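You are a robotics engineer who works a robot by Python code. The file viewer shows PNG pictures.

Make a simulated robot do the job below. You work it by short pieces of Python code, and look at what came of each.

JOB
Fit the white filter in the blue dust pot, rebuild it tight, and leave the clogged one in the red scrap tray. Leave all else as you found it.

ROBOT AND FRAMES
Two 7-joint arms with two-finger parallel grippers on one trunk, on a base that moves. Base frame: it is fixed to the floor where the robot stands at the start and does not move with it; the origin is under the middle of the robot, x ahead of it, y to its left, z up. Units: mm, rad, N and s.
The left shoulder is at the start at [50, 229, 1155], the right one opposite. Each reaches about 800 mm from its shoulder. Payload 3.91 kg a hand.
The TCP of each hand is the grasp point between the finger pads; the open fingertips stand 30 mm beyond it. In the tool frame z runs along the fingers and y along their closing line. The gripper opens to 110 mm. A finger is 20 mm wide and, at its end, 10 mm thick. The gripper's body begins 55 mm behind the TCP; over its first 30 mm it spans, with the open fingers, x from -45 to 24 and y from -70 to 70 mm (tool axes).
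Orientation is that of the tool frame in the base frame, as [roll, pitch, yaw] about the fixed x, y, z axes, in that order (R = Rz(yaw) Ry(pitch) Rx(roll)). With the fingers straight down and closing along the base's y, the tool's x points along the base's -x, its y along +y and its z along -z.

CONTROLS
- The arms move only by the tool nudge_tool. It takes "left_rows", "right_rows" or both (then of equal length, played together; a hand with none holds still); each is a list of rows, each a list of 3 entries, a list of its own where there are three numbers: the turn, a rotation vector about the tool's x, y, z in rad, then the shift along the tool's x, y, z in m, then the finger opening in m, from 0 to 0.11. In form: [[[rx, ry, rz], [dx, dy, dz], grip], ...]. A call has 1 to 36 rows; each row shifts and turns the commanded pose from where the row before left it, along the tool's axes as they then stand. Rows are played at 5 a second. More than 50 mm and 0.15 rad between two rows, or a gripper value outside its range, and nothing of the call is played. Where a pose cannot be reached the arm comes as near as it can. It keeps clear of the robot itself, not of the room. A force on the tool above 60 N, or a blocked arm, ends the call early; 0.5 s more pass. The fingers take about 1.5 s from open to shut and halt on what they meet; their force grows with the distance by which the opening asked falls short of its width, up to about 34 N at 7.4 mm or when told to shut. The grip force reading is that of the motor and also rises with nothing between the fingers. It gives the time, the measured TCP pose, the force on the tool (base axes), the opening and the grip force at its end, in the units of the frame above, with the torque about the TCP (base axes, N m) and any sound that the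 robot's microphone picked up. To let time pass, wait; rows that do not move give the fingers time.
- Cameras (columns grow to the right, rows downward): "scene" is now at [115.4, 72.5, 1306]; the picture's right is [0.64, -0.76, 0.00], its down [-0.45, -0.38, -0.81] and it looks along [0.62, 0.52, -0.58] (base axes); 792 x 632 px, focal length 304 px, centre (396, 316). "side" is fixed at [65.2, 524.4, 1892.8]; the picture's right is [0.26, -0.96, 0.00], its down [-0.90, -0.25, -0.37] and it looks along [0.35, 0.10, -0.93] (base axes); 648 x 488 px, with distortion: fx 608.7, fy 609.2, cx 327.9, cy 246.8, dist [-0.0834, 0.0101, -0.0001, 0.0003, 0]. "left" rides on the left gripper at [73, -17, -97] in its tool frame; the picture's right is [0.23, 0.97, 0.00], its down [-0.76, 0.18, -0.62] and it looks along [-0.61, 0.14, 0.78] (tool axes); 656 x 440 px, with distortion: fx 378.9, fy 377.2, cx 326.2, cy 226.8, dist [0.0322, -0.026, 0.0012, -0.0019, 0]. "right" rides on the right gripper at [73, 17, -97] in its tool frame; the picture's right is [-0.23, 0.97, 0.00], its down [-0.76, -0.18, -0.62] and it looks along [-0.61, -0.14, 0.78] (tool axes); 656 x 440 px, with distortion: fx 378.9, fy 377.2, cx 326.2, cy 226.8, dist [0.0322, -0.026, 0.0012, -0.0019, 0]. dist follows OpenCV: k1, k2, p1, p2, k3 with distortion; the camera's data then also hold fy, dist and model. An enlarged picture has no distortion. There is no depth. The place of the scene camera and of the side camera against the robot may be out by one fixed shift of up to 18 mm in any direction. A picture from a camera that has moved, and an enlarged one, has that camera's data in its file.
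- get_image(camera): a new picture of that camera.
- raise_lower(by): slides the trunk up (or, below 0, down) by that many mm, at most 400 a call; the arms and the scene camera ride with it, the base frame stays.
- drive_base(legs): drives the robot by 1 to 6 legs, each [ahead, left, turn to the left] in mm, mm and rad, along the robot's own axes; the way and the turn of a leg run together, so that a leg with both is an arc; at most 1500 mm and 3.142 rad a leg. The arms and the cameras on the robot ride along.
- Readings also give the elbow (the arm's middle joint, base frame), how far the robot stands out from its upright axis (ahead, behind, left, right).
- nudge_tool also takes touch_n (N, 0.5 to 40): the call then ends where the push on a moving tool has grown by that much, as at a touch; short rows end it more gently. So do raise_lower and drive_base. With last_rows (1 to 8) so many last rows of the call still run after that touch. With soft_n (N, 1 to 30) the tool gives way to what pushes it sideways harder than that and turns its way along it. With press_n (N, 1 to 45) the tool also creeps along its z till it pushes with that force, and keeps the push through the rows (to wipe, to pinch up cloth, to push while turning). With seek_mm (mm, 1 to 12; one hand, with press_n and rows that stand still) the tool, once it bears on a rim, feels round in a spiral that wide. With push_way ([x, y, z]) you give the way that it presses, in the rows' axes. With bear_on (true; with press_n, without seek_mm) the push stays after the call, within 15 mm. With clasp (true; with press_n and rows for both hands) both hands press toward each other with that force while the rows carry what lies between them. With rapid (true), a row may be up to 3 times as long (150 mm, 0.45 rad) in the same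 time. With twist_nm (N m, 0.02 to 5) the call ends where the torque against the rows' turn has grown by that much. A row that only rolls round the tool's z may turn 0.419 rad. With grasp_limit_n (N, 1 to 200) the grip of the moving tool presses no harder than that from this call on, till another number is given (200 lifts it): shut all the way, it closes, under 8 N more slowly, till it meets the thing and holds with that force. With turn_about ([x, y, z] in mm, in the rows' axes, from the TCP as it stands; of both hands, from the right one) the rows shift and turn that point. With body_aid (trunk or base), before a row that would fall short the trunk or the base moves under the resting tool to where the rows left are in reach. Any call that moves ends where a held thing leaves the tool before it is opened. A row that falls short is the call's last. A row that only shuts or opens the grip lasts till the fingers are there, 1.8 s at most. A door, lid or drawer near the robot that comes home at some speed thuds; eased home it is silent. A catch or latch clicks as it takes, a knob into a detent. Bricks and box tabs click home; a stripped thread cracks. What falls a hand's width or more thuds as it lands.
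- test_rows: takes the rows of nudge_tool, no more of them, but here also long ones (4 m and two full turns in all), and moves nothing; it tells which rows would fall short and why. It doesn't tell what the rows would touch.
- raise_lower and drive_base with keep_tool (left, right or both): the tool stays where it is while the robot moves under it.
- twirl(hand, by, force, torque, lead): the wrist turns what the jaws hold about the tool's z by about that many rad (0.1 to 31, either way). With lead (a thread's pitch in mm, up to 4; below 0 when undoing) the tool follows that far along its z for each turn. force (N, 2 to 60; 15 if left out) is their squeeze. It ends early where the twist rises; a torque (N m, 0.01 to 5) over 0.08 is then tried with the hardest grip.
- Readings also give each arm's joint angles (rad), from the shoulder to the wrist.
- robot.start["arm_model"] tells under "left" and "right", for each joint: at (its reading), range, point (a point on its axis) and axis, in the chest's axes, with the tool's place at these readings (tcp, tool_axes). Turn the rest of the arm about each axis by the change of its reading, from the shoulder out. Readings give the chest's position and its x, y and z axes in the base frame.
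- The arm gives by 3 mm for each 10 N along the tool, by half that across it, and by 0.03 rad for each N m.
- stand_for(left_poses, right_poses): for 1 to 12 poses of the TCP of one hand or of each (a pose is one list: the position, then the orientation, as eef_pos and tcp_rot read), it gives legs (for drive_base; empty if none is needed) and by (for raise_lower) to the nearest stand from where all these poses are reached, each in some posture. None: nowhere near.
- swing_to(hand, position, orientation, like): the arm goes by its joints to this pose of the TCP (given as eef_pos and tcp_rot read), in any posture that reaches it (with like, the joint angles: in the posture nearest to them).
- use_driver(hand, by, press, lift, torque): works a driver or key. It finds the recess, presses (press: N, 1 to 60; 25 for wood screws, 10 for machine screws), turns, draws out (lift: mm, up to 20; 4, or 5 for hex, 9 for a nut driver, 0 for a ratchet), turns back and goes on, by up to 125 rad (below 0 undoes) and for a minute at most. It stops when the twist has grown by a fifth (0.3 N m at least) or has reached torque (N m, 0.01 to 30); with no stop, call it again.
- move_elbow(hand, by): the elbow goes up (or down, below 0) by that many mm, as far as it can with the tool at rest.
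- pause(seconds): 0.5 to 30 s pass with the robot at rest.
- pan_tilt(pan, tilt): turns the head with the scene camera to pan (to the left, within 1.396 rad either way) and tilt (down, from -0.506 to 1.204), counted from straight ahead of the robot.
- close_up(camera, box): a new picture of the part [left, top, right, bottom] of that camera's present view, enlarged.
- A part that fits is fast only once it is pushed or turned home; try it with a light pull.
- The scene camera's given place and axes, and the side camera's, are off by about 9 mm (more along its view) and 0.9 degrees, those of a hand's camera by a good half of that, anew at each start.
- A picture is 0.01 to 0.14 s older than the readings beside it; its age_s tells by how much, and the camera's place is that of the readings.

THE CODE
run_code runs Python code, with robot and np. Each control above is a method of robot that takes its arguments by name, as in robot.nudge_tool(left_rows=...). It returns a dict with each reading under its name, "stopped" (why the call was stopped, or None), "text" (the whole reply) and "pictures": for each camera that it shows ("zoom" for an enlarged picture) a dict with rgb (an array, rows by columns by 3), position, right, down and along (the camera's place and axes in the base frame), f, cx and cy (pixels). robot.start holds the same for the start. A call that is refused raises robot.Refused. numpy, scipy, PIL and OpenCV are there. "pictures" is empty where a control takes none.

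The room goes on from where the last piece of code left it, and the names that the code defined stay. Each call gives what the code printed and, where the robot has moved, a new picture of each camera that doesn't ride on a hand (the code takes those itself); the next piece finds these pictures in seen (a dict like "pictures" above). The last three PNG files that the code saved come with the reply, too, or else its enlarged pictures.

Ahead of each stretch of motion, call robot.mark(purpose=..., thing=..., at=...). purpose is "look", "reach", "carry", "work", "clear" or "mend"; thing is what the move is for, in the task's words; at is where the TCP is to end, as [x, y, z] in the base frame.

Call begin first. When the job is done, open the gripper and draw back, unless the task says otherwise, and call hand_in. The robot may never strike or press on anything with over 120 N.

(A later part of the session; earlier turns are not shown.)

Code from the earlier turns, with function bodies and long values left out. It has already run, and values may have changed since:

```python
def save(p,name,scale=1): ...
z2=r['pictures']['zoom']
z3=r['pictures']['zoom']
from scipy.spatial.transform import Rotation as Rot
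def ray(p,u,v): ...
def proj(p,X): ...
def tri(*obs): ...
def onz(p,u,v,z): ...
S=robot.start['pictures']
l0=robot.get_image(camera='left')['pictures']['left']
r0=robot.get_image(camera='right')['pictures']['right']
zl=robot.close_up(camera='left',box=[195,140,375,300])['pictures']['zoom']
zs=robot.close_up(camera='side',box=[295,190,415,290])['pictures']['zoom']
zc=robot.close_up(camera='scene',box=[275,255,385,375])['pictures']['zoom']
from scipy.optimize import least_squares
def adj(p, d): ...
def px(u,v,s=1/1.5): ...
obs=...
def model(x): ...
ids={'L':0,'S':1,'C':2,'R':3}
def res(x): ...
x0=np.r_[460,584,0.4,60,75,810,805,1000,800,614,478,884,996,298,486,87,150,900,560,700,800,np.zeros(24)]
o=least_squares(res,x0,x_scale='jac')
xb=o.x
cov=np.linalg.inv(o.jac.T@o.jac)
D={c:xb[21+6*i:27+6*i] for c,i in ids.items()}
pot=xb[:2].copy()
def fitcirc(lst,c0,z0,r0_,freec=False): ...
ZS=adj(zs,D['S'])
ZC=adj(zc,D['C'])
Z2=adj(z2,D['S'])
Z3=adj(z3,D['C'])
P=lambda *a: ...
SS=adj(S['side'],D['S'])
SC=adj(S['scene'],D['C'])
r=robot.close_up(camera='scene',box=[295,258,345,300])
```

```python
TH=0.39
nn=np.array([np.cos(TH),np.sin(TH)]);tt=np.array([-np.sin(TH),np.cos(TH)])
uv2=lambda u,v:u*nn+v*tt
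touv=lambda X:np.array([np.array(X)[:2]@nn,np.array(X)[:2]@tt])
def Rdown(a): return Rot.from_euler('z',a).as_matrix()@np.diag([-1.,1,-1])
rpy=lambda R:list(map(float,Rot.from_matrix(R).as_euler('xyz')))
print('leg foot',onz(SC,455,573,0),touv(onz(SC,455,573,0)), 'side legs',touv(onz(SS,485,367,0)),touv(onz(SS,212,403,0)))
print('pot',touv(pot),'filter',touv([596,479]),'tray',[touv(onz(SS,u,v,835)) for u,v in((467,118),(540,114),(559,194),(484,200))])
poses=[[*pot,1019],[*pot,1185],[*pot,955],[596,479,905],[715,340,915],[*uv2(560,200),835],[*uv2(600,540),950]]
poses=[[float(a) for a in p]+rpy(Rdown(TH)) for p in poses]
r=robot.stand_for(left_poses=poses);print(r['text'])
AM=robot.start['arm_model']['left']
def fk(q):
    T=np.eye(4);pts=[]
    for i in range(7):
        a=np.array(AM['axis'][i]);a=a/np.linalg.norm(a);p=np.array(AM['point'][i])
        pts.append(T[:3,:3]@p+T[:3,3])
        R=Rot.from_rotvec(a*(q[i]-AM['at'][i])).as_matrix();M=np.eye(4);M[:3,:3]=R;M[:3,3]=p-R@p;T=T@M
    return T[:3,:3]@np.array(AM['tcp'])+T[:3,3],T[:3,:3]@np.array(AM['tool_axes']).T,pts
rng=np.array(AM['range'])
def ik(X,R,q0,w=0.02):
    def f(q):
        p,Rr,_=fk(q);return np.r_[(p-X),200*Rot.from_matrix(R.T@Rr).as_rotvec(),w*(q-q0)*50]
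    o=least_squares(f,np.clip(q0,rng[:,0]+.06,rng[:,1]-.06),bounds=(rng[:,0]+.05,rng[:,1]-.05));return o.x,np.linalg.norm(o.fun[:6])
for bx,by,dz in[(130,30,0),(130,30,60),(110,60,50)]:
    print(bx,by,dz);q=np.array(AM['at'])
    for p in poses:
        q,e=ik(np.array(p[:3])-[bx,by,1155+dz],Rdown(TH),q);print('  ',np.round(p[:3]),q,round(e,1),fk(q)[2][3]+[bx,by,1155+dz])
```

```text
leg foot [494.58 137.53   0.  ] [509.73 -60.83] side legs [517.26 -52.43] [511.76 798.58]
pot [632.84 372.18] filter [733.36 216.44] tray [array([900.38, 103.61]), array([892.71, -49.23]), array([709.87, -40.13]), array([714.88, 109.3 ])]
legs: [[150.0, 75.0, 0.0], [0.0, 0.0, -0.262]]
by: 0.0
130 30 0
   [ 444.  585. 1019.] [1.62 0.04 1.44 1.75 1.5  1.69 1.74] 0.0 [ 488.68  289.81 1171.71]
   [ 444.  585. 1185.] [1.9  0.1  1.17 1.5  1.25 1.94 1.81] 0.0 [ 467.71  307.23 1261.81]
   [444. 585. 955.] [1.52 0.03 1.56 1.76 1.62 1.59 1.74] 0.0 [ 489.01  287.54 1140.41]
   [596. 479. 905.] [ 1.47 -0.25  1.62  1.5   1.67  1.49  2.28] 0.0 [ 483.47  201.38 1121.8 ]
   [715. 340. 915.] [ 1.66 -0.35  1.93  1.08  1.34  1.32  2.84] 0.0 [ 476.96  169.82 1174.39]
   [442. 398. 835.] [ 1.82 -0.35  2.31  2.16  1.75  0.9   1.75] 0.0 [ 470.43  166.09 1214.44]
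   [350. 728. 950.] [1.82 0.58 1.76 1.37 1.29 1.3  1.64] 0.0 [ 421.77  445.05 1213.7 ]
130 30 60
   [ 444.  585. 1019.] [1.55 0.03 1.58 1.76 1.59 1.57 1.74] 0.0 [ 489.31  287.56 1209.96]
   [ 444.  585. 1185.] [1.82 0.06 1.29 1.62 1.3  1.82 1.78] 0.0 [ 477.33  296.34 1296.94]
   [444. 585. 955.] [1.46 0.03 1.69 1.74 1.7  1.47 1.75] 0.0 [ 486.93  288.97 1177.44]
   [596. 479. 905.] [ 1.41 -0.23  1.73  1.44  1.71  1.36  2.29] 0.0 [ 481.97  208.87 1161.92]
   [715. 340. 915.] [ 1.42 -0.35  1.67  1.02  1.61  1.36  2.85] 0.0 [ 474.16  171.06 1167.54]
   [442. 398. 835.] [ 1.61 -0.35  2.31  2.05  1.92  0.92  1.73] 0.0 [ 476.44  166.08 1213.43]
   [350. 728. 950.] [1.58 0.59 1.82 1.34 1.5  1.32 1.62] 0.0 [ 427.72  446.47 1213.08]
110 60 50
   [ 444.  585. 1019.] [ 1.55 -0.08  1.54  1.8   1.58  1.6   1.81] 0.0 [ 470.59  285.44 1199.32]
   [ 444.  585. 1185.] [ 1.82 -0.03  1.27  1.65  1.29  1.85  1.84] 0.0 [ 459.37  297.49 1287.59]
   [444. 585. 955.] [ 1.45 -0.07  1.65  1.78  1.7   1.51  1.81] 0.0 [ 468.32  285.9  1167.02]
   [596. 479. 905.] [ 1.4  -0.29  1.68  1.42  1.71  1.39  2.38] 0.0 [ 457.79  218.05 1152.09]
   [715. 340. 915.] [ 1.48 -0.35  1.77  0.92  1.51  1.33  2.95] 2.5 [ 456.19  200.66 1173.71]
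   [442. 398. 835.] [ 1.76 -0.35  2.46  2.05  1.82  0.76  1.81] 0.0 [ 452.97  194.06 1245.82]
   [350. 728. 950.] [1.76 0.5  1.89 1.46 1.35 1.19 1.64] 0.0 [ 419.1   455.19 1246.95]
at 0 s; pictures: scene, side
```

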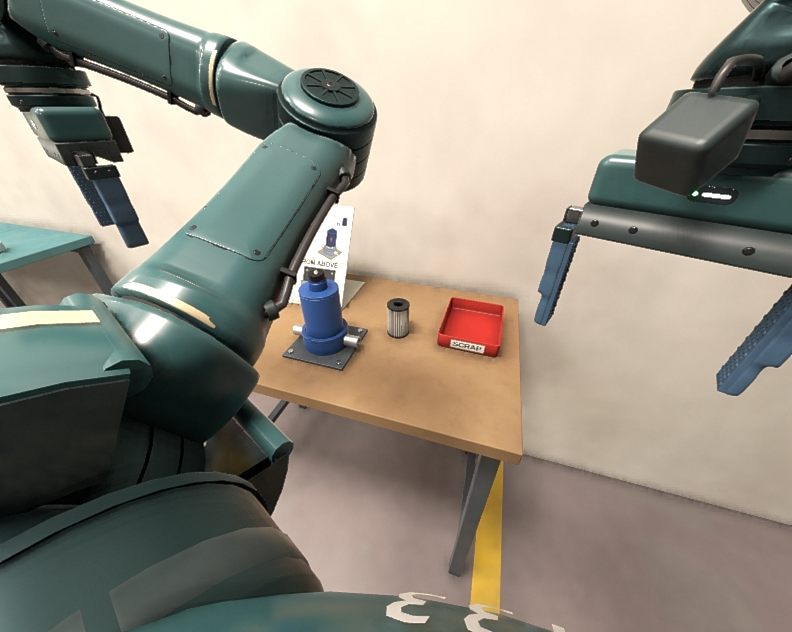

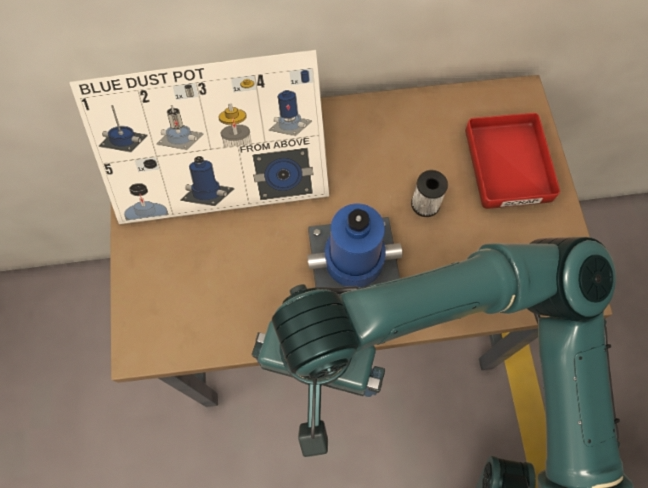

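```python
AM=robot.start['arm_model']['right'];rng=np.array(AM['range'])
print('teal table',onz(SC,92,238,750),onz(SC,0,268,750))
def check(c,h,dz,plist):
    Rb=Rot.from_euler('z',h).as_matrix();o=np.r_[c,1155+dz];q=np.array(AM['at'])
    print('stand',c,h,dz)
    for X,a in plist:
        q,e=ik(Rb.T@(np.array(X)-o),Rb.T@Rdown(a),q);el=Rb@fk(q)[2][3]+o
        print('  ',np.round(X),q,round(e,1),'elbow uv',touv(el),round(el[2]))
A=TH-np.pi/3
pl=[([*pot,1019],A),([*uv2(530,190),835],A),([*pot,1185],A),([*uv2(560,540),950],A),([*pot,955],A),([*uv2(620,130),845],A),([*pot,1130],A),([*uv2(790,35),915],A),([596,479,905],A)]
for c,h,dz in[(uv2(140,340),0.74,0),(uv2(140,340),0.74,50),(uv2(150,340),0.65,0)]: check(c,h,dz,pl)
```

```text
teal table [ 247.18 2180.31  750.  ] [ -75.66 2039.41  750.  ]
stand [  0.22 367.7 ] 0.74 0
   [ 444.  585. 1019.] [ 1.62  0.61 -1.47  1.68 -1.52  1.7  -0.67] 0.0 elbow uv [569.72  80.87] 1170
   [418. 377. 835.] [ 1.27  1.25 -1.74  2.25 -1.95  1.29 -0.67] 0.0 elbow uv [468.72 -89.76] 1116
   [ 444.  585. 1185.] [ 1.93  0.51 -1.39  1.43 -1.29  1.96 -0.73] 0.0 elbow uv [556.85 106.4 ] 1257
   [313. 712. 950.] [ 1.56  0.1  -1.6   1.38 -1.58  1.54 -0.46] 0.0 elbow uv [560.42 239.5 ] 1150
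   [444. 585. 955.] [ 1.57  0.62 -1.6   1.7  -1.58  1.54 -0.67] 0.0 elbow uv [569.57  78.4 ] 1154
   [524. 356. 845.] [ 1.39  1.31 -1.76  1.95 -1.76  1.25 -1.07] 0.0 elbow uv [ 456.32 -102.17] 1133
   [ 444.  585. 1130.] [ 1.91  0.56 -1.53  1.55 -1.28  1.8  -0.72] 0.0 elbow uv [557.71  90.39] 1247
   [717. 333. 915.] [ 1.56  1.1  -1.73  1.12 -1.5   1.41 -1.72] 0.0 elbow uv [506.44 -54.02] 1150
   [596 479 905] [ 1.56  0.91 -1.74  1.48 -1.56  1.39 -1.18] 0.0 elbow uv [538.52  -6.07] 1149
stand [  0.22 367.7 ] 0.74 50
   [ 444.  585. 1019.] [ 1.52  0.62 -1.5   1.7  -1.6   1.62 -0.67] 0.0 elbow uv [569.44  78.67] 1194
   [418. 377. 835.] [ 1.15  1.19 -1.77  2.16 -2.06  1.18 -0.66] 0.0 elbow uv [475.38 -79.45] 1147
   [ 444.  585. 1185.] [ 1.83  0.55 -1.39  1.54 -1.35  1.89 -0.7 ] 0.0 elbow uv [564.02  96.15] 1278
   [313. 712. 950.] [ 1.45  0.09 -1.62  1.36 -1.67  1.49 -0.47] 0.0 elbow uv [557.67 240.57] 1167
   [444. 585. 955.] [ 1.47  0.61 -1.62  1.68 -1.67  1.47 -0.67] 0.0 elbow uv [568.65  80.21] 1177
   [524. 356. 845.] [ 1.27  1.26 -1.79  1.87 -1.83  1.13 -1.06] 0.0 elbow uv [466.4  -91.92] 1167
   [ 444.  585. 1130.] [ 1.82  0.59 -1.55  1.63 -1.36  1.72 -0.69] 0.0 elbow uv [563.39  83.77] 1271
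   [717. 333. 915.] [ 1.44  1.07 -1.72  1.07 -1.5   1.31 -1.74] 0.0 elbow uv [510.77 -47.03] 1180
   [596 479 905] [ 1.45  0.88 -1.74  1.43 -1.61  1.3  -1.18] 0.0 elbow uv [540.47   0.45] 1176
stand [  9.47 371.5 ] 0.65 0
   [ 444.  585. 1019.] [ 1.63  0.48 -1.48  1.62 -1.52  1.69 -0.69] 0.0 elbow uv [563.36  81.95] 1173
   [418. 377. 835.] [ 1.28  1.12 -1.74  2.22 -1.94  1.31 -0.68] 0.0 elbow uv [467.7  -92.08] 1108
   [ 444.  585. 1185.] [ 1.92  0.38 -1.37  1.37 -1.3   1.95 -0.76] 0.0 elbow uv [549.15 107.95] 1259
   [313. 712. 950.] [ 1.55 -0.03 -1.59  1.31 -1.58  1.54 -0.5 ] 0.0 elbow uv [548.35 239.68] 1148
   [444. 585. 955.] [ 1.56  0.49 -1.59  1.64 -1.58  1.55 -0.69] 0.0 elbow uv [563.49  79.74] 1152
   [524. 356. 845.] [ 1.39  1.19 -1.75  1.92 -1.76  1.27 -1.06] 0.0 elbow uv [ 456.63 -104.99] 1127
   [ 444.  585. 1130.] [ 1.9   0.44 -1.51  1.49 -1.29  1.79 -0.74] 0.0 elbow uv [550.79  91.92] 1248
   [717. 333. 915.] [ 1.54  0.97 -1.7   1.08 -1.51  1.43 -1.72] 0.0 elbow uv [506.03 -54.27] 1147
   [596 479 905] [ 1.54  0.78 -1.71  1.43 -1.57  1.4  -1.18] 0.0 elbow uv [536.1   -4.89] 1145
at 0 s; pictures: none, as the robot has not moved
```

```python
robot.mark(purpose='reach',thing='black nut on the blue dust pot',at=[246,634,1174])
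r=robot.drive_base(legs=[[138.5,352.5,0.70]]);print(r['text'])
r=robot.pan_tilt(pan=-0.50,tilt=0.72);print(r['text'])
last=r
```

```text
time: 3.5
left_eef_pos: [-241.3, 911.5, 1197.4]
left_tcp_rot: [-3.141, 0.002, -2.429]
left_contact_force: [0.6, -0.1, -0.6]
left_moment: [-0.02, 0.0, -0.01]
left_finger_gap: 109.9
left_grip_force: 0.2
left_joint angles: [1.967, 0.295, 1.011, 1.719, 1.105, 1.913, 0.935]
left_elbow: [25.3, 832.5, 1278.0]
right_eef_pos: [242.5, 636.2, 1172.3]
right_tcp_rot: [-3.141, -0.001, -2.428]
right_contact_force: [0.5, 0.2, -0.3]
right_moment: [0.0, 0.04, 0.03]
right_finger_gap: 110.3
right_grip_force: 0.2
right_joint angles: [1.892, 0.082, -1.239, 1.583, -1.227, 1.906, -1.527]
right_elbow: [422.3, 418.8, 1259.7]
trunk travel left (down, up): [-375.0, 128.0]
robot x, y, heading: [9.7, 375.0, 0.716]
stands out: [410.0, 295.0, 642.0, 295.0]
chest position: [9.7, 372.8, 1155.4]
chest axes: [[0.7554, 0.6552, -0.0004], [-0.6552, 0.7554, -0.0006], [-0.0001, 0.0007, 1.0]]
head pan, tilt: [0.7, 0.625]
time: 5.3
left_eef_pos: [-240.6, 910.4, 1196.2]
left_tcp_rot: [-3.141, 0.002, -2.429]
left_contact_force: [0.4, 0.0, -0.2]
left_moment: [0.01, 0.02, -0.01]
left_finger_gap: 109.9
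left_grip_force: 0.1
left_joint angles: [1.967, 0.295, 1.011, 1.721, 1.105, 1.913, 0.935]
left_elbow: [31.1, 830.4, 1277.4]
right_eef_pos: [243.1, 636.0, 1173.6]
right_tcp_rot: [-3.141, -0.001, -2.428]
right_contact_force: [0.2, 0.0, 0.4]
right_moment: [-0.03, -0.03, 0.0]
right_finger_gap: 110.3
right_grip_force: 0.1
right_joint angles: [1.892, 0.082, -1.239, 1.585, -1.227, 1.906, -1.527]
right_elbow: [420.4, 417.6, 1258.5]
trunk travel left (down, up): [-375.0, 128.0]
robot x, y, heading: [9.8, 374.6, 0.716]
stands out: [409.0, 295.0, 641.0, 295.0]
chest position: [8.8, 371.6, 1155.5]
chest axes: [[0.7558, 0.6548, 0.0], [-0.6548, 0.7558, 0.0], [0.0, 0.0, 1.0]]
head pan, tilt: [-0.501, 0.721]
at 5 s; pictures: scene, side
```

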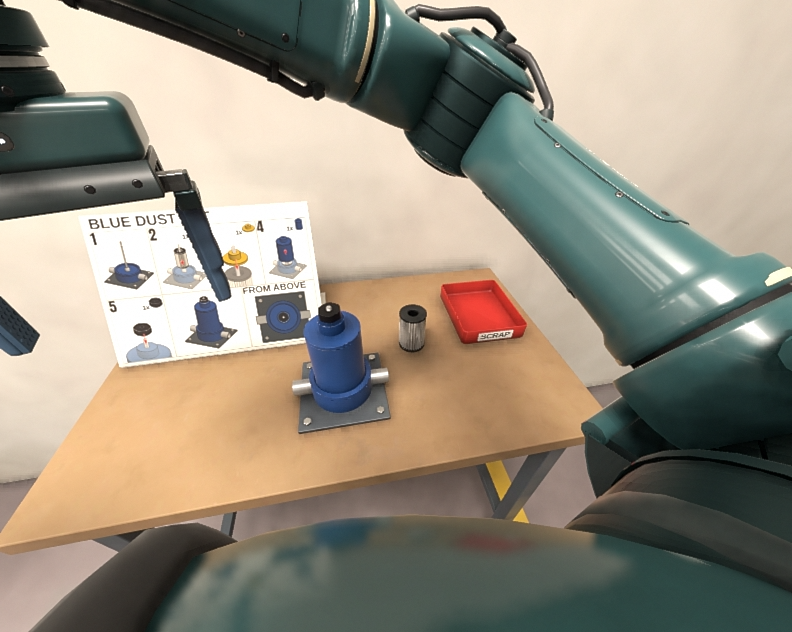

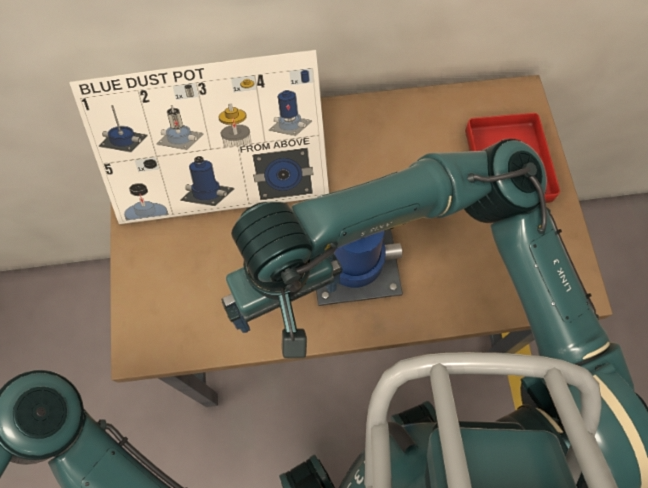

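```python
C2=seen['scene']
zc2=robot.close_up(camera='scene',box=[270,295,440,440])['pictures']['zoom']; save(zc2,'a.png',1.5)
r1=robot.get_image(camera='right')['pictures']['right']; save(r1,'b.png',1.5)
zr1=robot.close_up(camera='right',box=[200,100,480,300])['pictures']['zoom']; save(zr1,'c.png',1.5)
for z in (zc2,r1,zr1): print({k:(v if k!='rgb' else v.shape) for k,v in z.items()})
```

```text
{'position': array([ 135.9,  414.1, 1295.4]), 'right': array([ 0.21, -0.98,  0.  ]), 'down': array([-0.64, -0.14, -0.75]), 'along': array([ 0.73,  0.16, -0.66]), 'f': 1325.2, 'cx': 574.7, 'cy': 91.5, 'age_s': 0.045, 'rgb': (632, 792, 3)}
{'position': array([ 177.5,  599.9, 1271.4]), 'right': array([-0.47,  0.88,  0.  ]), 'down': array([0.69, 0.36, 0.62]), 'along': array([ 0.55,  0.29, -0.78]), 'f': 378.9, 'cx': 326.2, 'cy': 226.8, 'fy': 377.2, 'dist': array([ 0.03, -0.03,  0.  , -0.  ,  0.  ]), 'model': 'radial', 'age_s': 0.033, 'rgb': (440, 656, 3)}
{'position': array([ 177.5,  599.9, 1271.4]), 'right': array([-0.47,  0.88,  0.  ]), 'down': array([0.69, 0.36, 0.62]), 'along': array([ 0.55,  0.29, -0.78]), 'f': 838.4, 'cx': 297.0, 'cy': 281.2, 'age_s': 0.033, 'rgb': (444, 656, 3)}
at 5 s; pictures: a.png, b.png, c.png
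```

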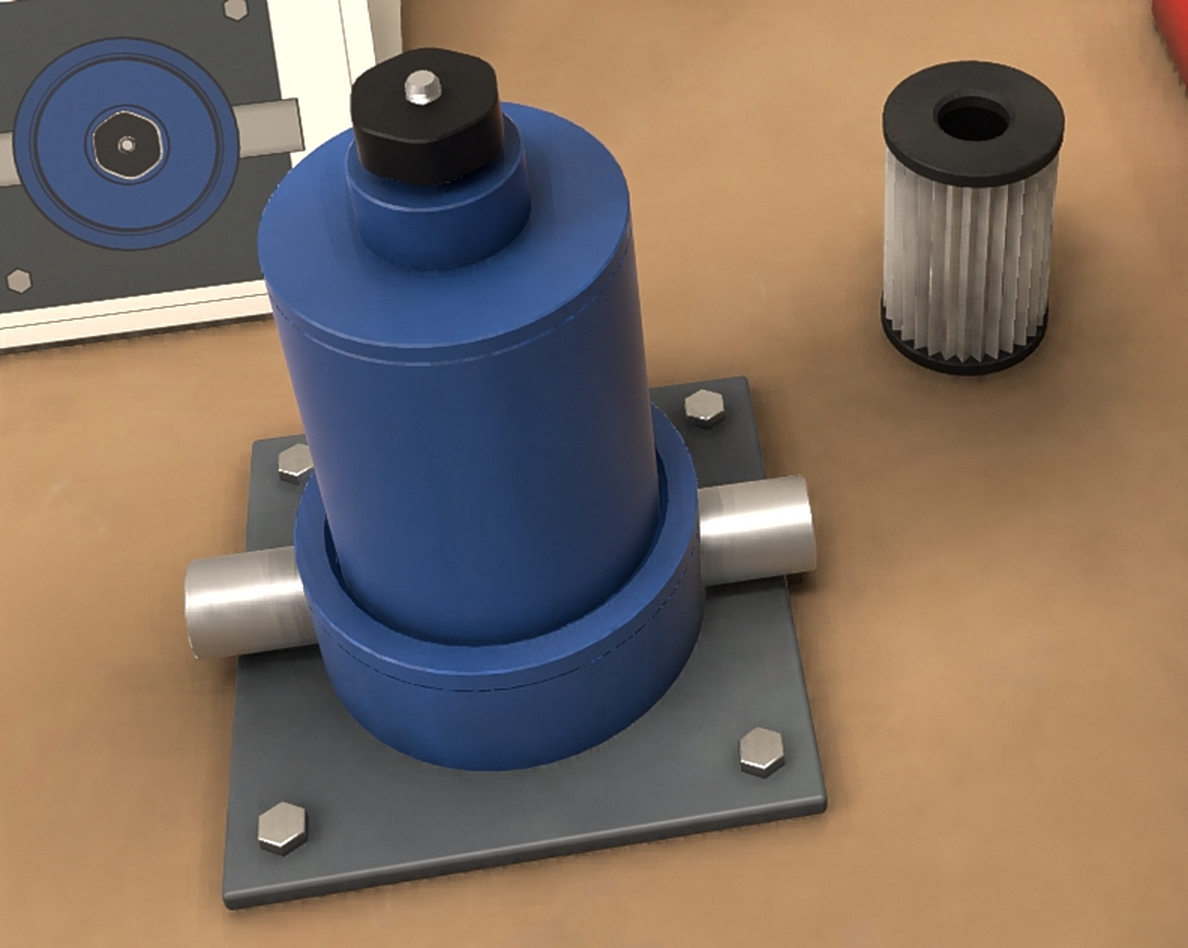

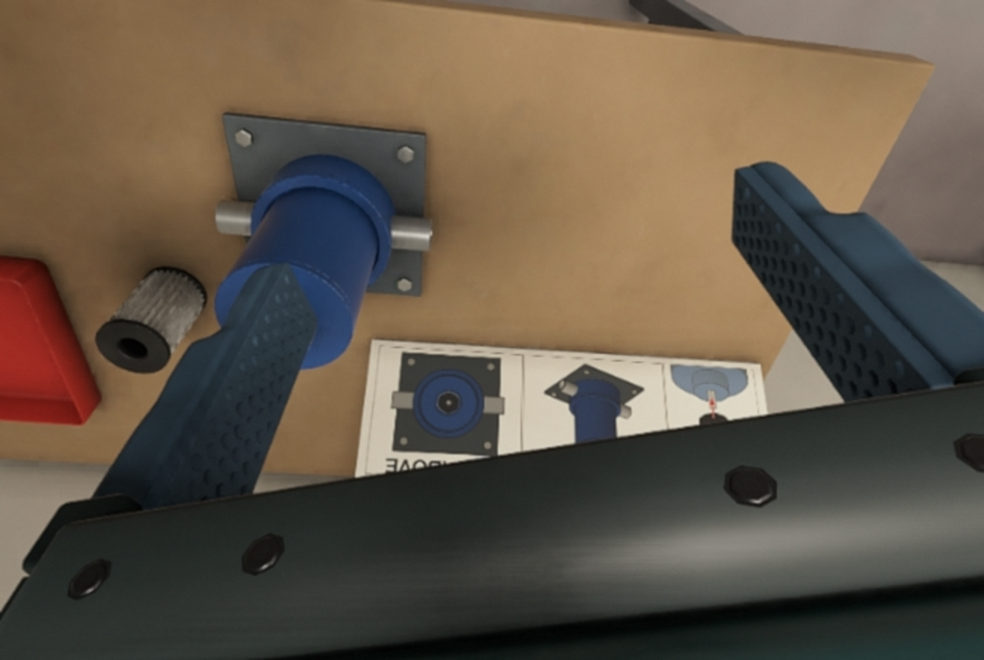

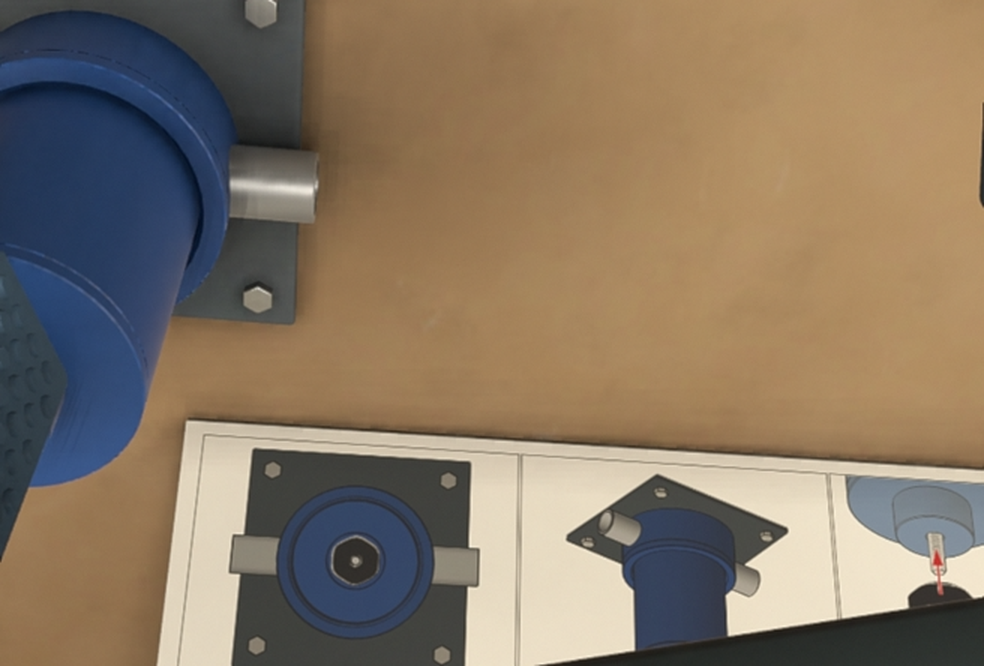

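```python
def pose(r=None):
    r=r or last
    return np.array(r['right_eef_pos'],float),Rot.from_euler('xyz',r['right_tcp_rot']).as_matrix()
def brief(r):
    global last
    last=r
    X,R=pose(r)
    print('t',r['time'],'stop:',r['stopped'],'| pos',X,'yaw',round(float(np.arctan2(-R[1,0],-R[0,0])),3),'tilt',np.round(R[:2,2],4).tolist(),'F',r['right_contact_force'],'M',r['right_moment'],'gap',r['right_finger_gap'],'gf',r['right_grip_force'],'q',r['right_joint angles'],'chest z',r['chest position'][2])
    known=('time','left_','right_','trunk travel','robot x','stands out','chest','head pan')
    for l in r['text'].split('\n'):
        if l.strip() and not l.startswith(known): print('   >>',l)
    return r
def torows(X0,R0,seq):
    rows=[];X,R=X0,R0
    for Xn,Rn,g in seq:
        rv=Rot.from_matrix(R.T@Rn).as_rotvec();d=R.T@(Xn-X)/1000
        rows.append([[float(a) for a in rv],[float(a) for a in d],float(g)/1000]);X,R=Xn,Rn
    return rows
def curve(pts,blend):
    pts=[np.array(p,float) for p in pts];out=[pts[0]]
    for i in range(1,len(pts)-1):
        a,b,c=pts[i-1:i+2];bl=blend[i-1] if hasattr(blend,'__len__') else blend
        la,lc=np.linalg.norm(a-b),np.linalg.norm(c-b)
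        p0=b+(a-b)/la*min(bl,la*(1 if i==1 else .5));p2=b+(c-b)/lc*min(bl,lc*(1 if i==len(pts)-2 else .5))
        for t in np.linspace(0,1,21): out.append((1-t)**2*p0+2*t*(1-t)*b+t*t*p2)
    out.append(pts[-1]);out=np.array(out)
    s=np.r_[0,np.cumsum(np.linalg.norm(np.diff(out,axis=0),axis=1))]
    return out,s
def plan(pts,yaw=None,grip=None,g0=None,step=40,blend=40,rot_win=(0,1),grip_win=(0,1),n=None,start=None):
    X0,R0=start or pose();R1=R0 if yaw is None else Rdown(yaw)
    out,s=curve([X0]+list(pts),blend);L=max(s[-1],1e-6)
    rv=Rot.from_matrix(R0.T@R1).as_rotvec()
    g0=grip if g0 is None else g0
    for n in ([n] if n else range(1,60)):
        w=np.array([min(1,(i+.6)/2.6,(n-i-.4)/2.6) for i in range(n)]);f=np.cumsum(w)/w.sum()
        fr=np.clip((f-rot_win[0])/(rot_win[1]-rot_win[0]),0,1);fg=np.clip((f-grip_win[0])/(grip_win[1]-grip_win[0]),0,1)
        if np.diff(np.r_[0,f]).max()*L<=step and np.diff(np.r_[0,fr]).max()*np.linalg.norm(rv)<=0.145: break
    seq=[(np.array([np.interp(a*L,s,out[:,k]) for k in range(3)]),R0@Rot.from_rotvec(rv*b).as_matrix(),g0+(grip-g0)*c) for a,b,c in zip(f,fr,fg)]
    return torows(X0,R0,seq)
def go(pts,yaw=None,grip=None,g0=None,step=40,blend=40,rot_win=(0,1),grip_win=(0,1),n=None,hold=0,**kw):
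    rows=plan(pts,yaw,grip,g0,step,blend,rot_win,grip_win,n)+[[[0,0,0],[0,0,0],grip/1000]]*hold
    return brief(robot.nudge_tool(right_rows=rows,**kw))
def hand(name=None,box=None,scale=1.5):
    p=(robot.close_up(camera='right',box=box)['pictures']['zoom'] if box else robot.get_image(camera='right')['pictures']['right'])
    p['tcp']=pose()
    if name: save(p,name,scale)
    return p
def scn(name,box,scale=1.2,cam='scene'):
    p=robot.close_up(camera=cam,box=box)['pictures']['zoom'];save(p,name,scale);return p
zr1b=hand(None,[40,50,310,260]);r1['tcp']=pose()
rows=plan([[430,588,1110],[444,585,1075]],yaw=A,grip=60,g0=110,blend=60)
print(len(rows),robot.test_rows(right_rows=rows)['text'])
robot.mark(purpose='reach',thing='black nut on the blue dust pot',at=[444,585,1075])
brief(robot.nudge_tool(right_rows=rows))
h1=hand('a.png');zh1=hand('b.png',[200,60,460,300]);save(zr1b,'c.png',1.5)
```

```text
12 every row is in reach
t 8.4 stop: None | pos [ 444.   585.7 1075.2] yaw -0.662 tilt [-0.0036, 0.0035] F [0.9, 0.3, 0.0] M [-0.02, 0.0, 0.01] gap 59.4 gf 0.0 q [1.894, 0.565, -1.663, 1.642, -1.29, 1.63, -0.693] chest z 1156.3
   >> right joints allow a turn about the tool's z of: [4.014, -2.269]
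at 8 s; pictures: scene, side, a.png, b.png, c.png
```

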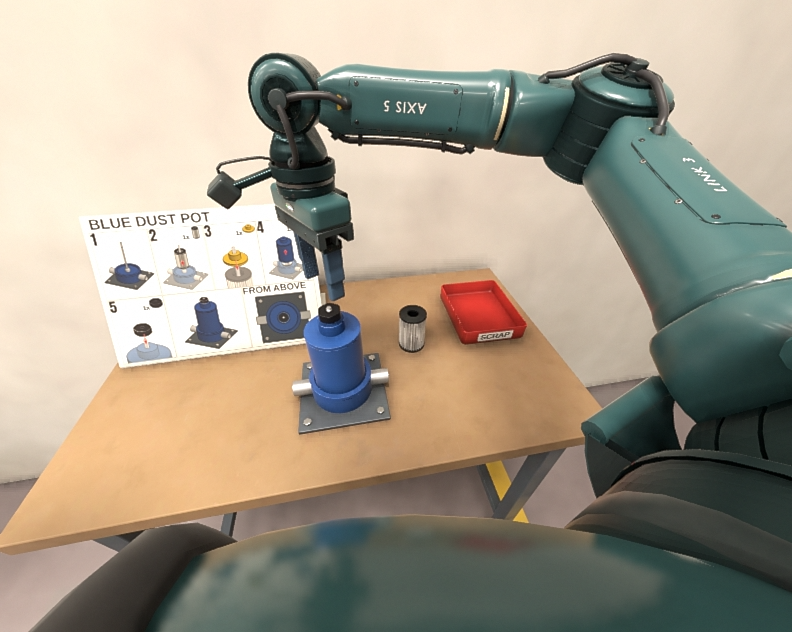

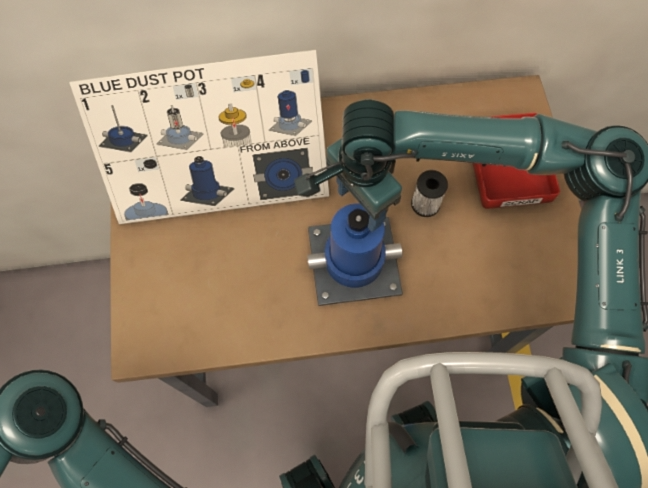

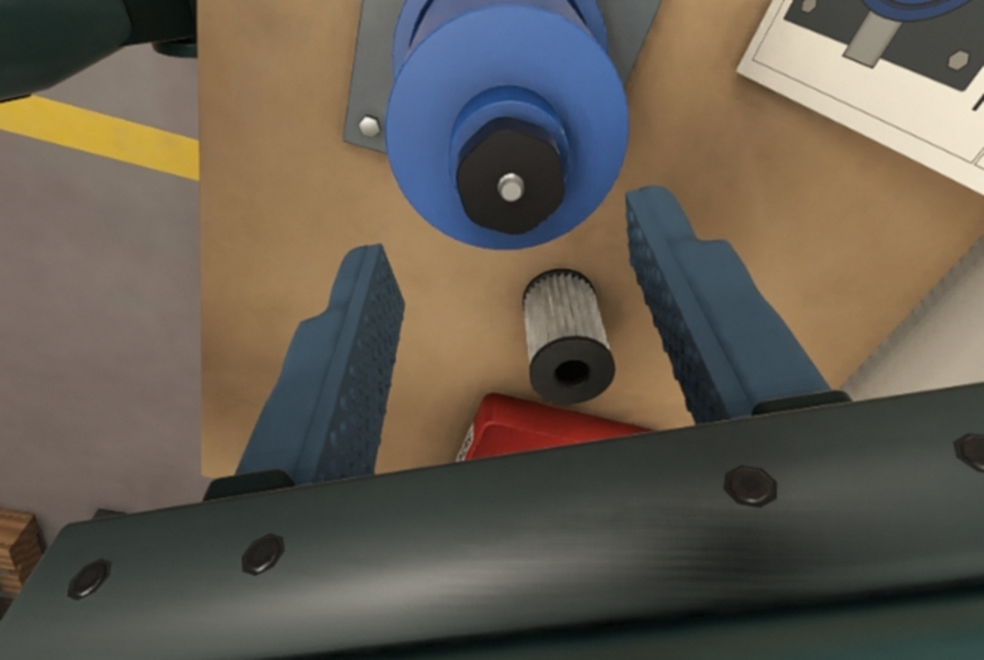

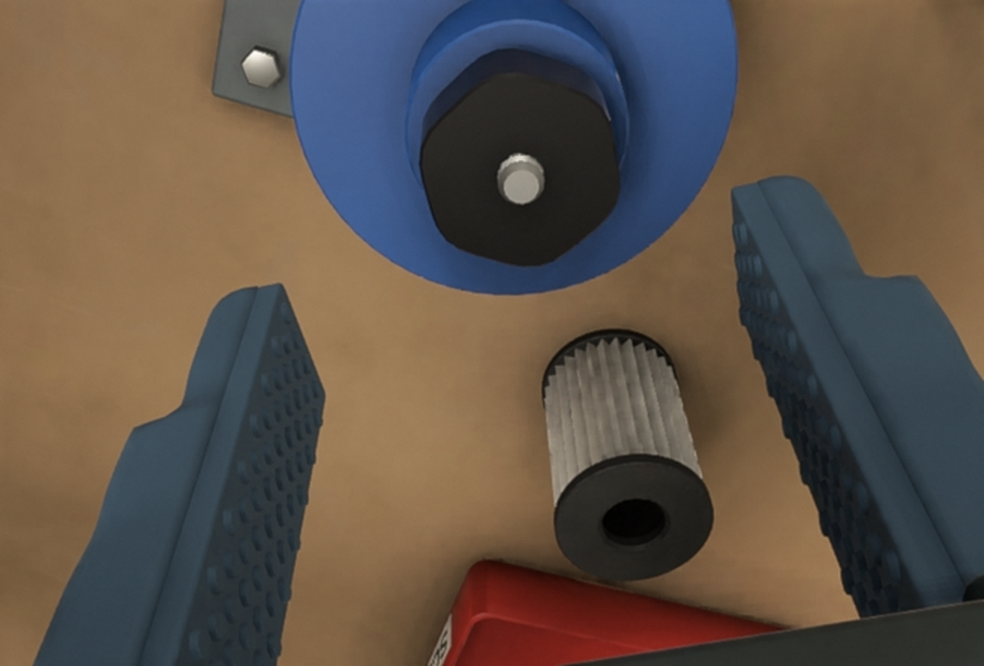

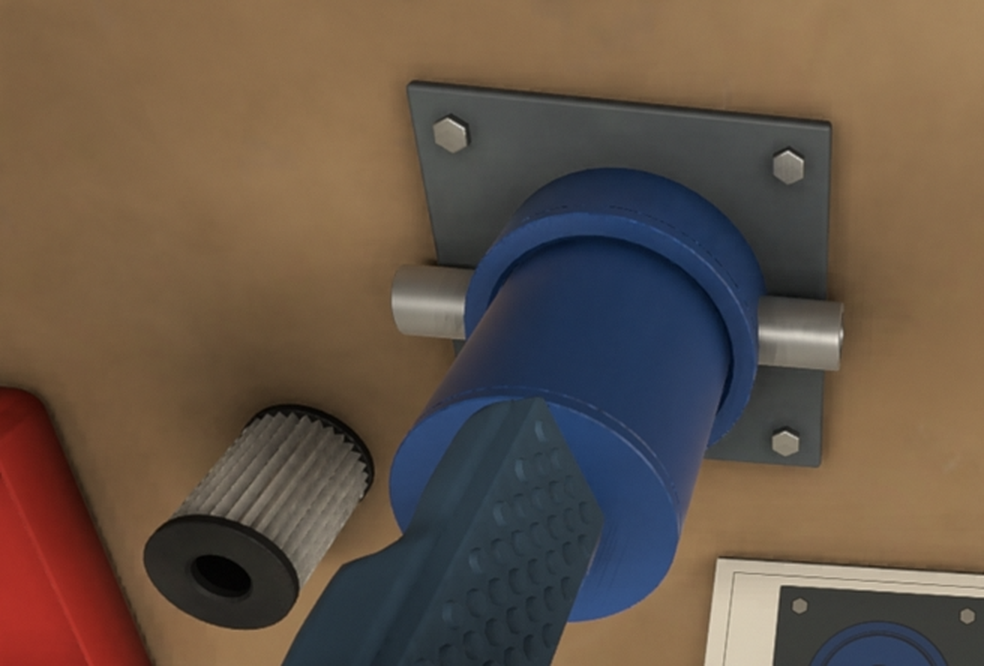

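```python
def adjc(p,d):
    # error fixed in the camera's own frame
    B=np.stack([p['right'],p['down'],p['along']],1).astype(float)
    U,_,Vt=np.linalg.svd(B);B=U@Vt
    B2=B@Rot.from_rotvec(d[3:6]).as_matrix();q=dict(p)
    q['position']=np.array(p['position'])+B@d[:3];q['right'],q['down'],q['along']=B2.T
    return q
zr1b['tcp']=r1['tcp']
obs2=obs+[
('C',zc2,'bNL',px(282,822)),('C',zc2,'bNR',px(762,746)),('C',zc2,'bFR',px(704,404)),('C',zc2,'bFL',px(296,459)),('C',zc2,'stud',px(422,82)),('C',zc2,'ftop',px(973,117)),
('C',zc2,'cNL',px(222,896)),('C',zc2,'cNR',px(828,799)),('C',zc2,'cFR',px(746,376)),('C',zc2,'cFL',px(252,441)),
('R',zr1b,'bNR',px(449,135)),('R',zr1b,'bNL',px(789,168)),('R',zr1b,'bFL',px(786,443)),('R',zr1b,'ftop',px(221,575)),('R',zr1b,'card',px(717,559)),
('R',zr1b,'cNR',px(406,84)),('R',zr1b,'cNL',px(832,125)),('R',zr1b,'cFL',px(820,467)),
('R',zh1,'stud',px(521,186)),('R',zh1,'bNR',px(260,68)),('R',zh1,'cNR',px(212,95)),('R',zh1,'ftop',px(634,521)),('R',h1,'card',px(737,71)),('R',h1,'tNR',px(203,476)),
]
fobs=[(r1,110.3,1,-1,px(288,263)),(r1,110.3,-1,-1,px(318,320)),(r1,110.3,1,1,px(735,170)),(r1,110.3,-1,1,px(732,240)),
(zr1b,110.3,1,-1,px(543,398)),(zr1b,110.3,-1,-1,px(603,518)),(zh1,59.4,1,-1,px(281,283)),(zh1,59.4,-1,-1,px(325,393)),(zh1,59.4,1,1,px(731,189))]
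def res2(x):
    P_=model(x);r=[]
    for c,p,n,uv in obs2:
        d=x[21+6*ids[c]:27+6*ids[c]]
        r+=list((proj(adjc(p,d),P_[n])[0]-np.array(uv))/1.5)
    w,zt,e=x[45:48];d=x[39:45]
    for p,g,sx,sy,uv in fobs:
        X,R=p['tcp'];r+=list((proj(adjc(p,d),X+R@[sx*w,sy*(g/2+e),zt])[0]-np.array(uv))/1.5)
    for c,i in ids.items():
        d=x[21+6*i:27+6*i];k=0.55 if c in'LR' else 1
        r+=list(d[:3]/(6*k))+list(d[3:]/(0.009*k))
    r+=[(w-10)/1,(zt-30)/1,e/1]
    return np.array(r)
o=least_squares(res2,np.r_[xb[:21],np.zeros(24),10,30,0],x_scale='jac',loss='soft_l1');x2=o.x
print(o.cost,x2[:9],x2[45:])
for k,v in model(x2).items():print(k,v)
for c,i in ids.items():print(c,x2[21+6*i:24+6*i],np.degrees(x2[24+6*i:27+6*i]))
rr=res2(x2)
for i,(c,p,n,uv) in enumerate(obs2):
    if np.abs(rr[2*i:2*i+2]).max()>1.2: print('  big',i,c,n,rr[2*i:2*i+2])
print(rr[2*len(obs2):2*len(obs2)+2*len(fobs)].reshape(-1,2).T)
cov=np.linalg.inv(o.jac.T@o.jac);print(np.sqrt(np.diag(cov))[:12])
```

```text
45.40147802317726 [ 448.12  586.18    0.4    64.48   80.1   810.38  804.45 1002.68  797.76] [ 9.31 30.14  0.9 ]
bNR [413.65 501.76 810.38]
cNR [405.3  481.3  804.45]
bNL [363.7  620.65 810.38]
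cNL [343.24 629.01 804.45]
bFL [482.59 670.6  810.38]
cFL [490.95 691.06 804.45]
bFR [532.54 551.71 810.38]
cFR [553.   543.36 804.45]
stud [ 448.12  586.18 1002.68]
ftop [602.   478.85 887.27]
tFR [980.74 299.54 797.76]
tNR [471.95  87.19 797.76]
tNL [109.9  953.75 797.76]
card [564.54 668.5  806.17]
L [-1.06  0.92  1.1 ] [ 0.1   0.   -0.17]
S [ -1.28   9.04 -10.72] [-0.28 -0.39 -0.01]
C [  6.11  20.65 -13.48] [ 1.59 -0.57 -0.07]
R [-5.58  0.51  0.45] [-0.16  0.76 -0.24]
  big 13 C stud [-1.46  0.28]
  big 15 C cNR [-2.22 -0.13]
  big 18 C ftop [-1.66  0.03]
  big 23 R tNR [-0.57  3.42]
  big 30 C bFR [1.6  0.27]
  big 31 C bFL [2.51 0.04]
  big 36 C cFR [1.68 0.14]
  big 37 C cFL [2.45 0.28]
  big 47 R bNR [1.34 1.08]
[[ 0.51  0.07  0.55  0.18  0.45  0.63 -1.37 -2.33 -2.09]
 [ 0.96  0.49  1.95  1.36  1.31  0.46 -2.23 -2.67 -1.12]]
[0.6  0.55 0.   0.25 0.29 2.06 2.07 1.72 2.98 1.37 0.89 2.14]
at 8 s; pictures: none, as the robot has not moved
```

```python
pre=[zl,zs,zc,z2,z3,S['side'],S['scene'],r0,l0]
def ispre(p): return any(p is q for q in pre)
def res3(x,use_f=True):
    P_=model(x);r=[]
    od=x[48:51];Ro=Rot.from_euler('z',od[2]).as_matrix();c0=np.array([10,375,0.])
    for c,p,n,uv in obs2:
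        d=x[21+6*ids[c]:27+6*ids[c]]
        X=P_[n]
        if ispre(p): X=Ro@(X-c0)+c0+np.r_[od[:2],0]
        if c=='C' and not ispre(p): d=d+x[51:57]
        r+=list((proj(adjc(p,d),X)[0]-np.array(uv))/1.2)
    w,zt,e=x[45:48];d=x[39:45]
    for p,g,sx,sy,uv in fobs:
        X,R=p['tcp'];r+=list((proj(adjc(p,d),X+R@[sx*w,sy*(g/2+e),zt])[0]-np.array(uv))/(2 if use_f else 200))
    for c,i in ids.items():
        d=x[21+6*i:27+6*i];k=0.55 if c in'LR' else 1
        r+=list(d[:3]/(6*k))+list(d[3:]/(0.009*k))
    r+=[(w-10)/1,(zt-30)/1,e/1]+list(od/[5,5,.01])+list(x[51:57]/[6,6,6,.01,.01,.01])
    return np.array(r)
for uf in (False,True):
    o=least_squares(res3,np.r_[x2,np.zeros(9)],x_scale='jac',loss='soft_l1',args=(uf,));x3=o.x
    print(o.cost,x3[:12],x3[45:48],'odo',x3[48:50],np.degrees(x3[50]),'dC',x3[51:54],np.degrees(x3[54:57]))
    for c,i in ids.items():print(c,x3[21+6*i:24+6*i],np.degrees(x3[24+6*i:27+6*i]))
    rr=res3(x3)
    for i,(c,p,n,uv) in enumerate(obs2):
        if np.abs(rr[2*i:2*i+2]).max()>1.2: print('  big',i,c,n,rr[2*i:2*i+2])
    print(rr[2*len(obs2):2*len(obs2)+2*len(fobs)].reshape(-1,2).T)
    cov=np.linalg.inv(o.jac.T@o.jac);print(np.sqrt(np.diag(cov))[:12])
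zf=hand('a.png',[230,100,330,220]);zg=hand('b.png',[380,100,480,220]);zn1=hand('c.png',[290,60,400,170])
```

```text
19.651969784579453 [ 447.77  585.08    0.39   63.88   79.41  814.09  808.13 1005.34  800.2   600.01  476.82  889.89] [10. 30.  0.] odo [-1.72 -2.18] 0.22375965391401342 dC [2.93 2.5  0.96] [0.14 0.33 0.12]
L [-1.31  1.02  1.57] [ 0.13 -0.1   0.06]
S [-2.77 10.04 -7.8 ] [-0.31 -0.25  0.26]
C [ -6.48  13.93 -13.17] [1.1  0.19 0.13]
R [-5.31  1.31  0.96] [-0.27  0.45  0.12]
  big 34 C cNL [0.43 1.47]
[[ 1.45  1.96  0.06 -0.08  2.56  4.44  1.12  1.65 -2.89]
 [-1.18 -0.05 -1.52  0.01 -3.02 -0.54 -5.77 -3.14 -5.61]]
[1.15 0.87 0.01 0.39 0.48 3.86 3.89 3.23 4.11 1.81 1.59 3.64]
27.841067284787577 [ 447.64  585.62    0.39   63.92   79.45  813.02  807.05 1004.35  799.36  600.25  477.78  888.87] [ 9.23 29.9   0.64] odo [-2.5  -1.26] 0.09269277999192883 dC [3.44 2.33 1.17] [0.15 0.25 0.04]
L [-1.03  0.49  1.81] [ 0.17 -0.08  0.04]
S [-3.01 10.67 -7.46] [-0.31 -0.27  0.23]
C [ -6.44  14.7  -12.75] [1.1  0.14 0.1 ]
R [-5.2   0.29  1.43] [-0.28  0.54 -0.03]
  big 34 C cNL [0.44 1.49]
[[ 0.46  0.23  0.95  0.74  0.5   0.84 -0.64 -1.18 -1.34]
 [ 0.9   0.46  0.87  0.48  1.35  0.54 -1.69 -2.11 -1.5 ]]
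[0.63 0.58 0.   0.28 0.33 2.28 2.3  1.79 3.19 1.2  1.24 2.26]
at 8 s; pictures: a.png, b.png, c.png
```

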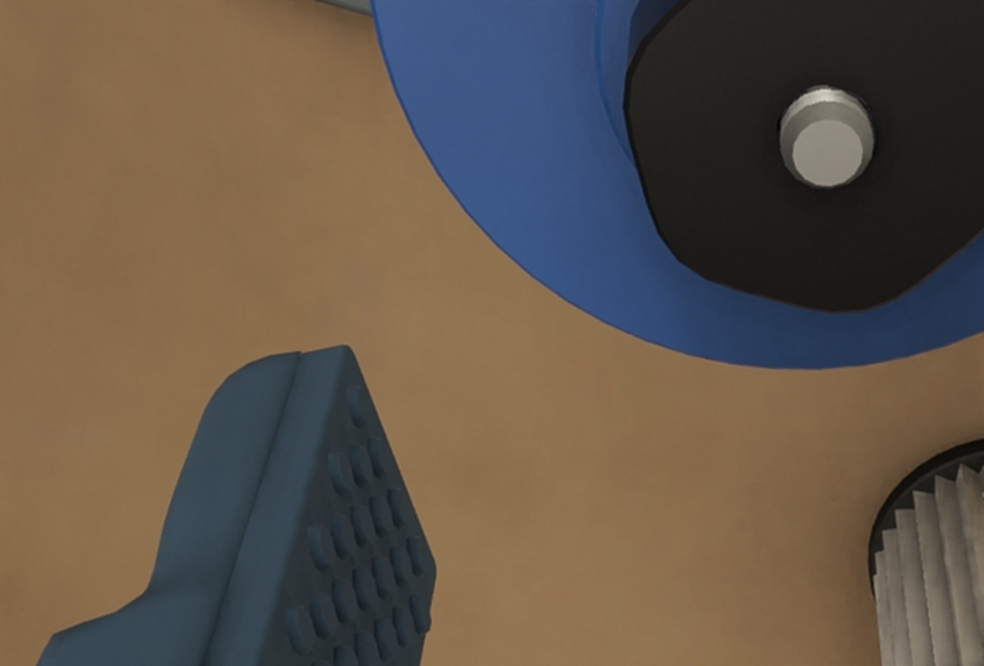

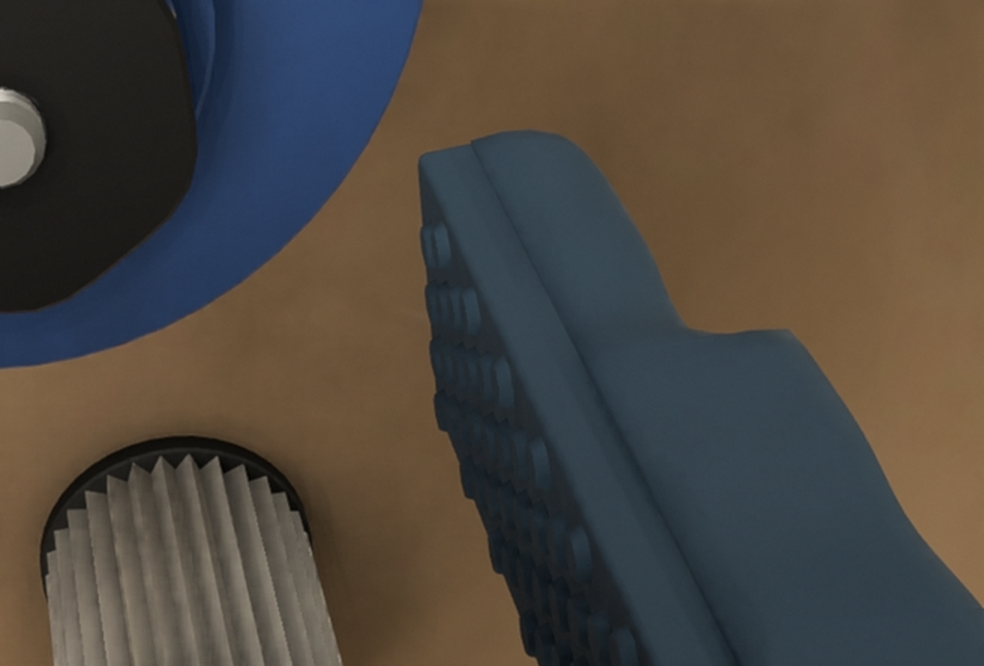

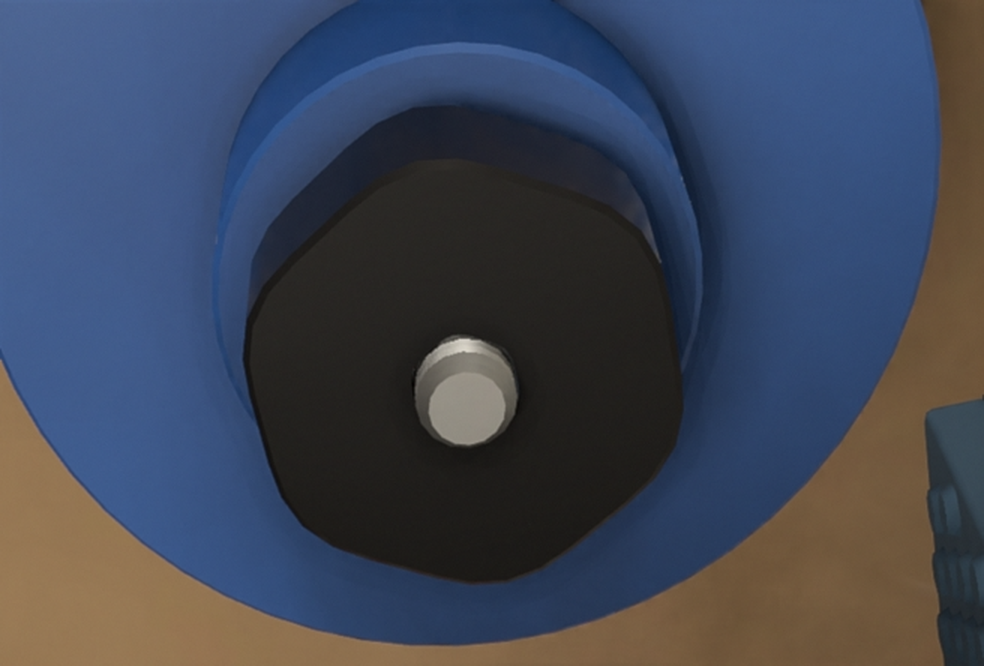

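```python
pot=np.array([447.7,585.5]);DR=x3[39:45].copy();DC=x3[33:39]+x3[51:57];DS=x3[27:33].copy()
robot.mark(purpose='reach',thing='black nut on the blue dust pot',at=[447.7,585.5,1016])
go([[*pot,1050],[*pot,1016]],yaw=A,grip=50,g0=60,step=20,blend=15)
h2=hand('a.png');zh2=hand('b.png',[240,130,440,300]);zc3=scn('c.png',[295,270,365,340])
```

```text
t 10.1 stop: None | pos [ 447.7  583.  1014.7] yaw -0.651 tilt [0.0057, -0.0024] F [-0.3, -0.3, 0.1] M [0.03, -0.02, 0.01] gap 50.4 gf 0.1 q [1.796, 0.585, -1.714, 1.693, -1.393, 1.534, -0.686] chest z 1156.3
   >> right joints allow a turn about the tool's z of: [4.014, -2.269]
at 10 s; pictures: scene, side, a.png, b.png, c.png
```

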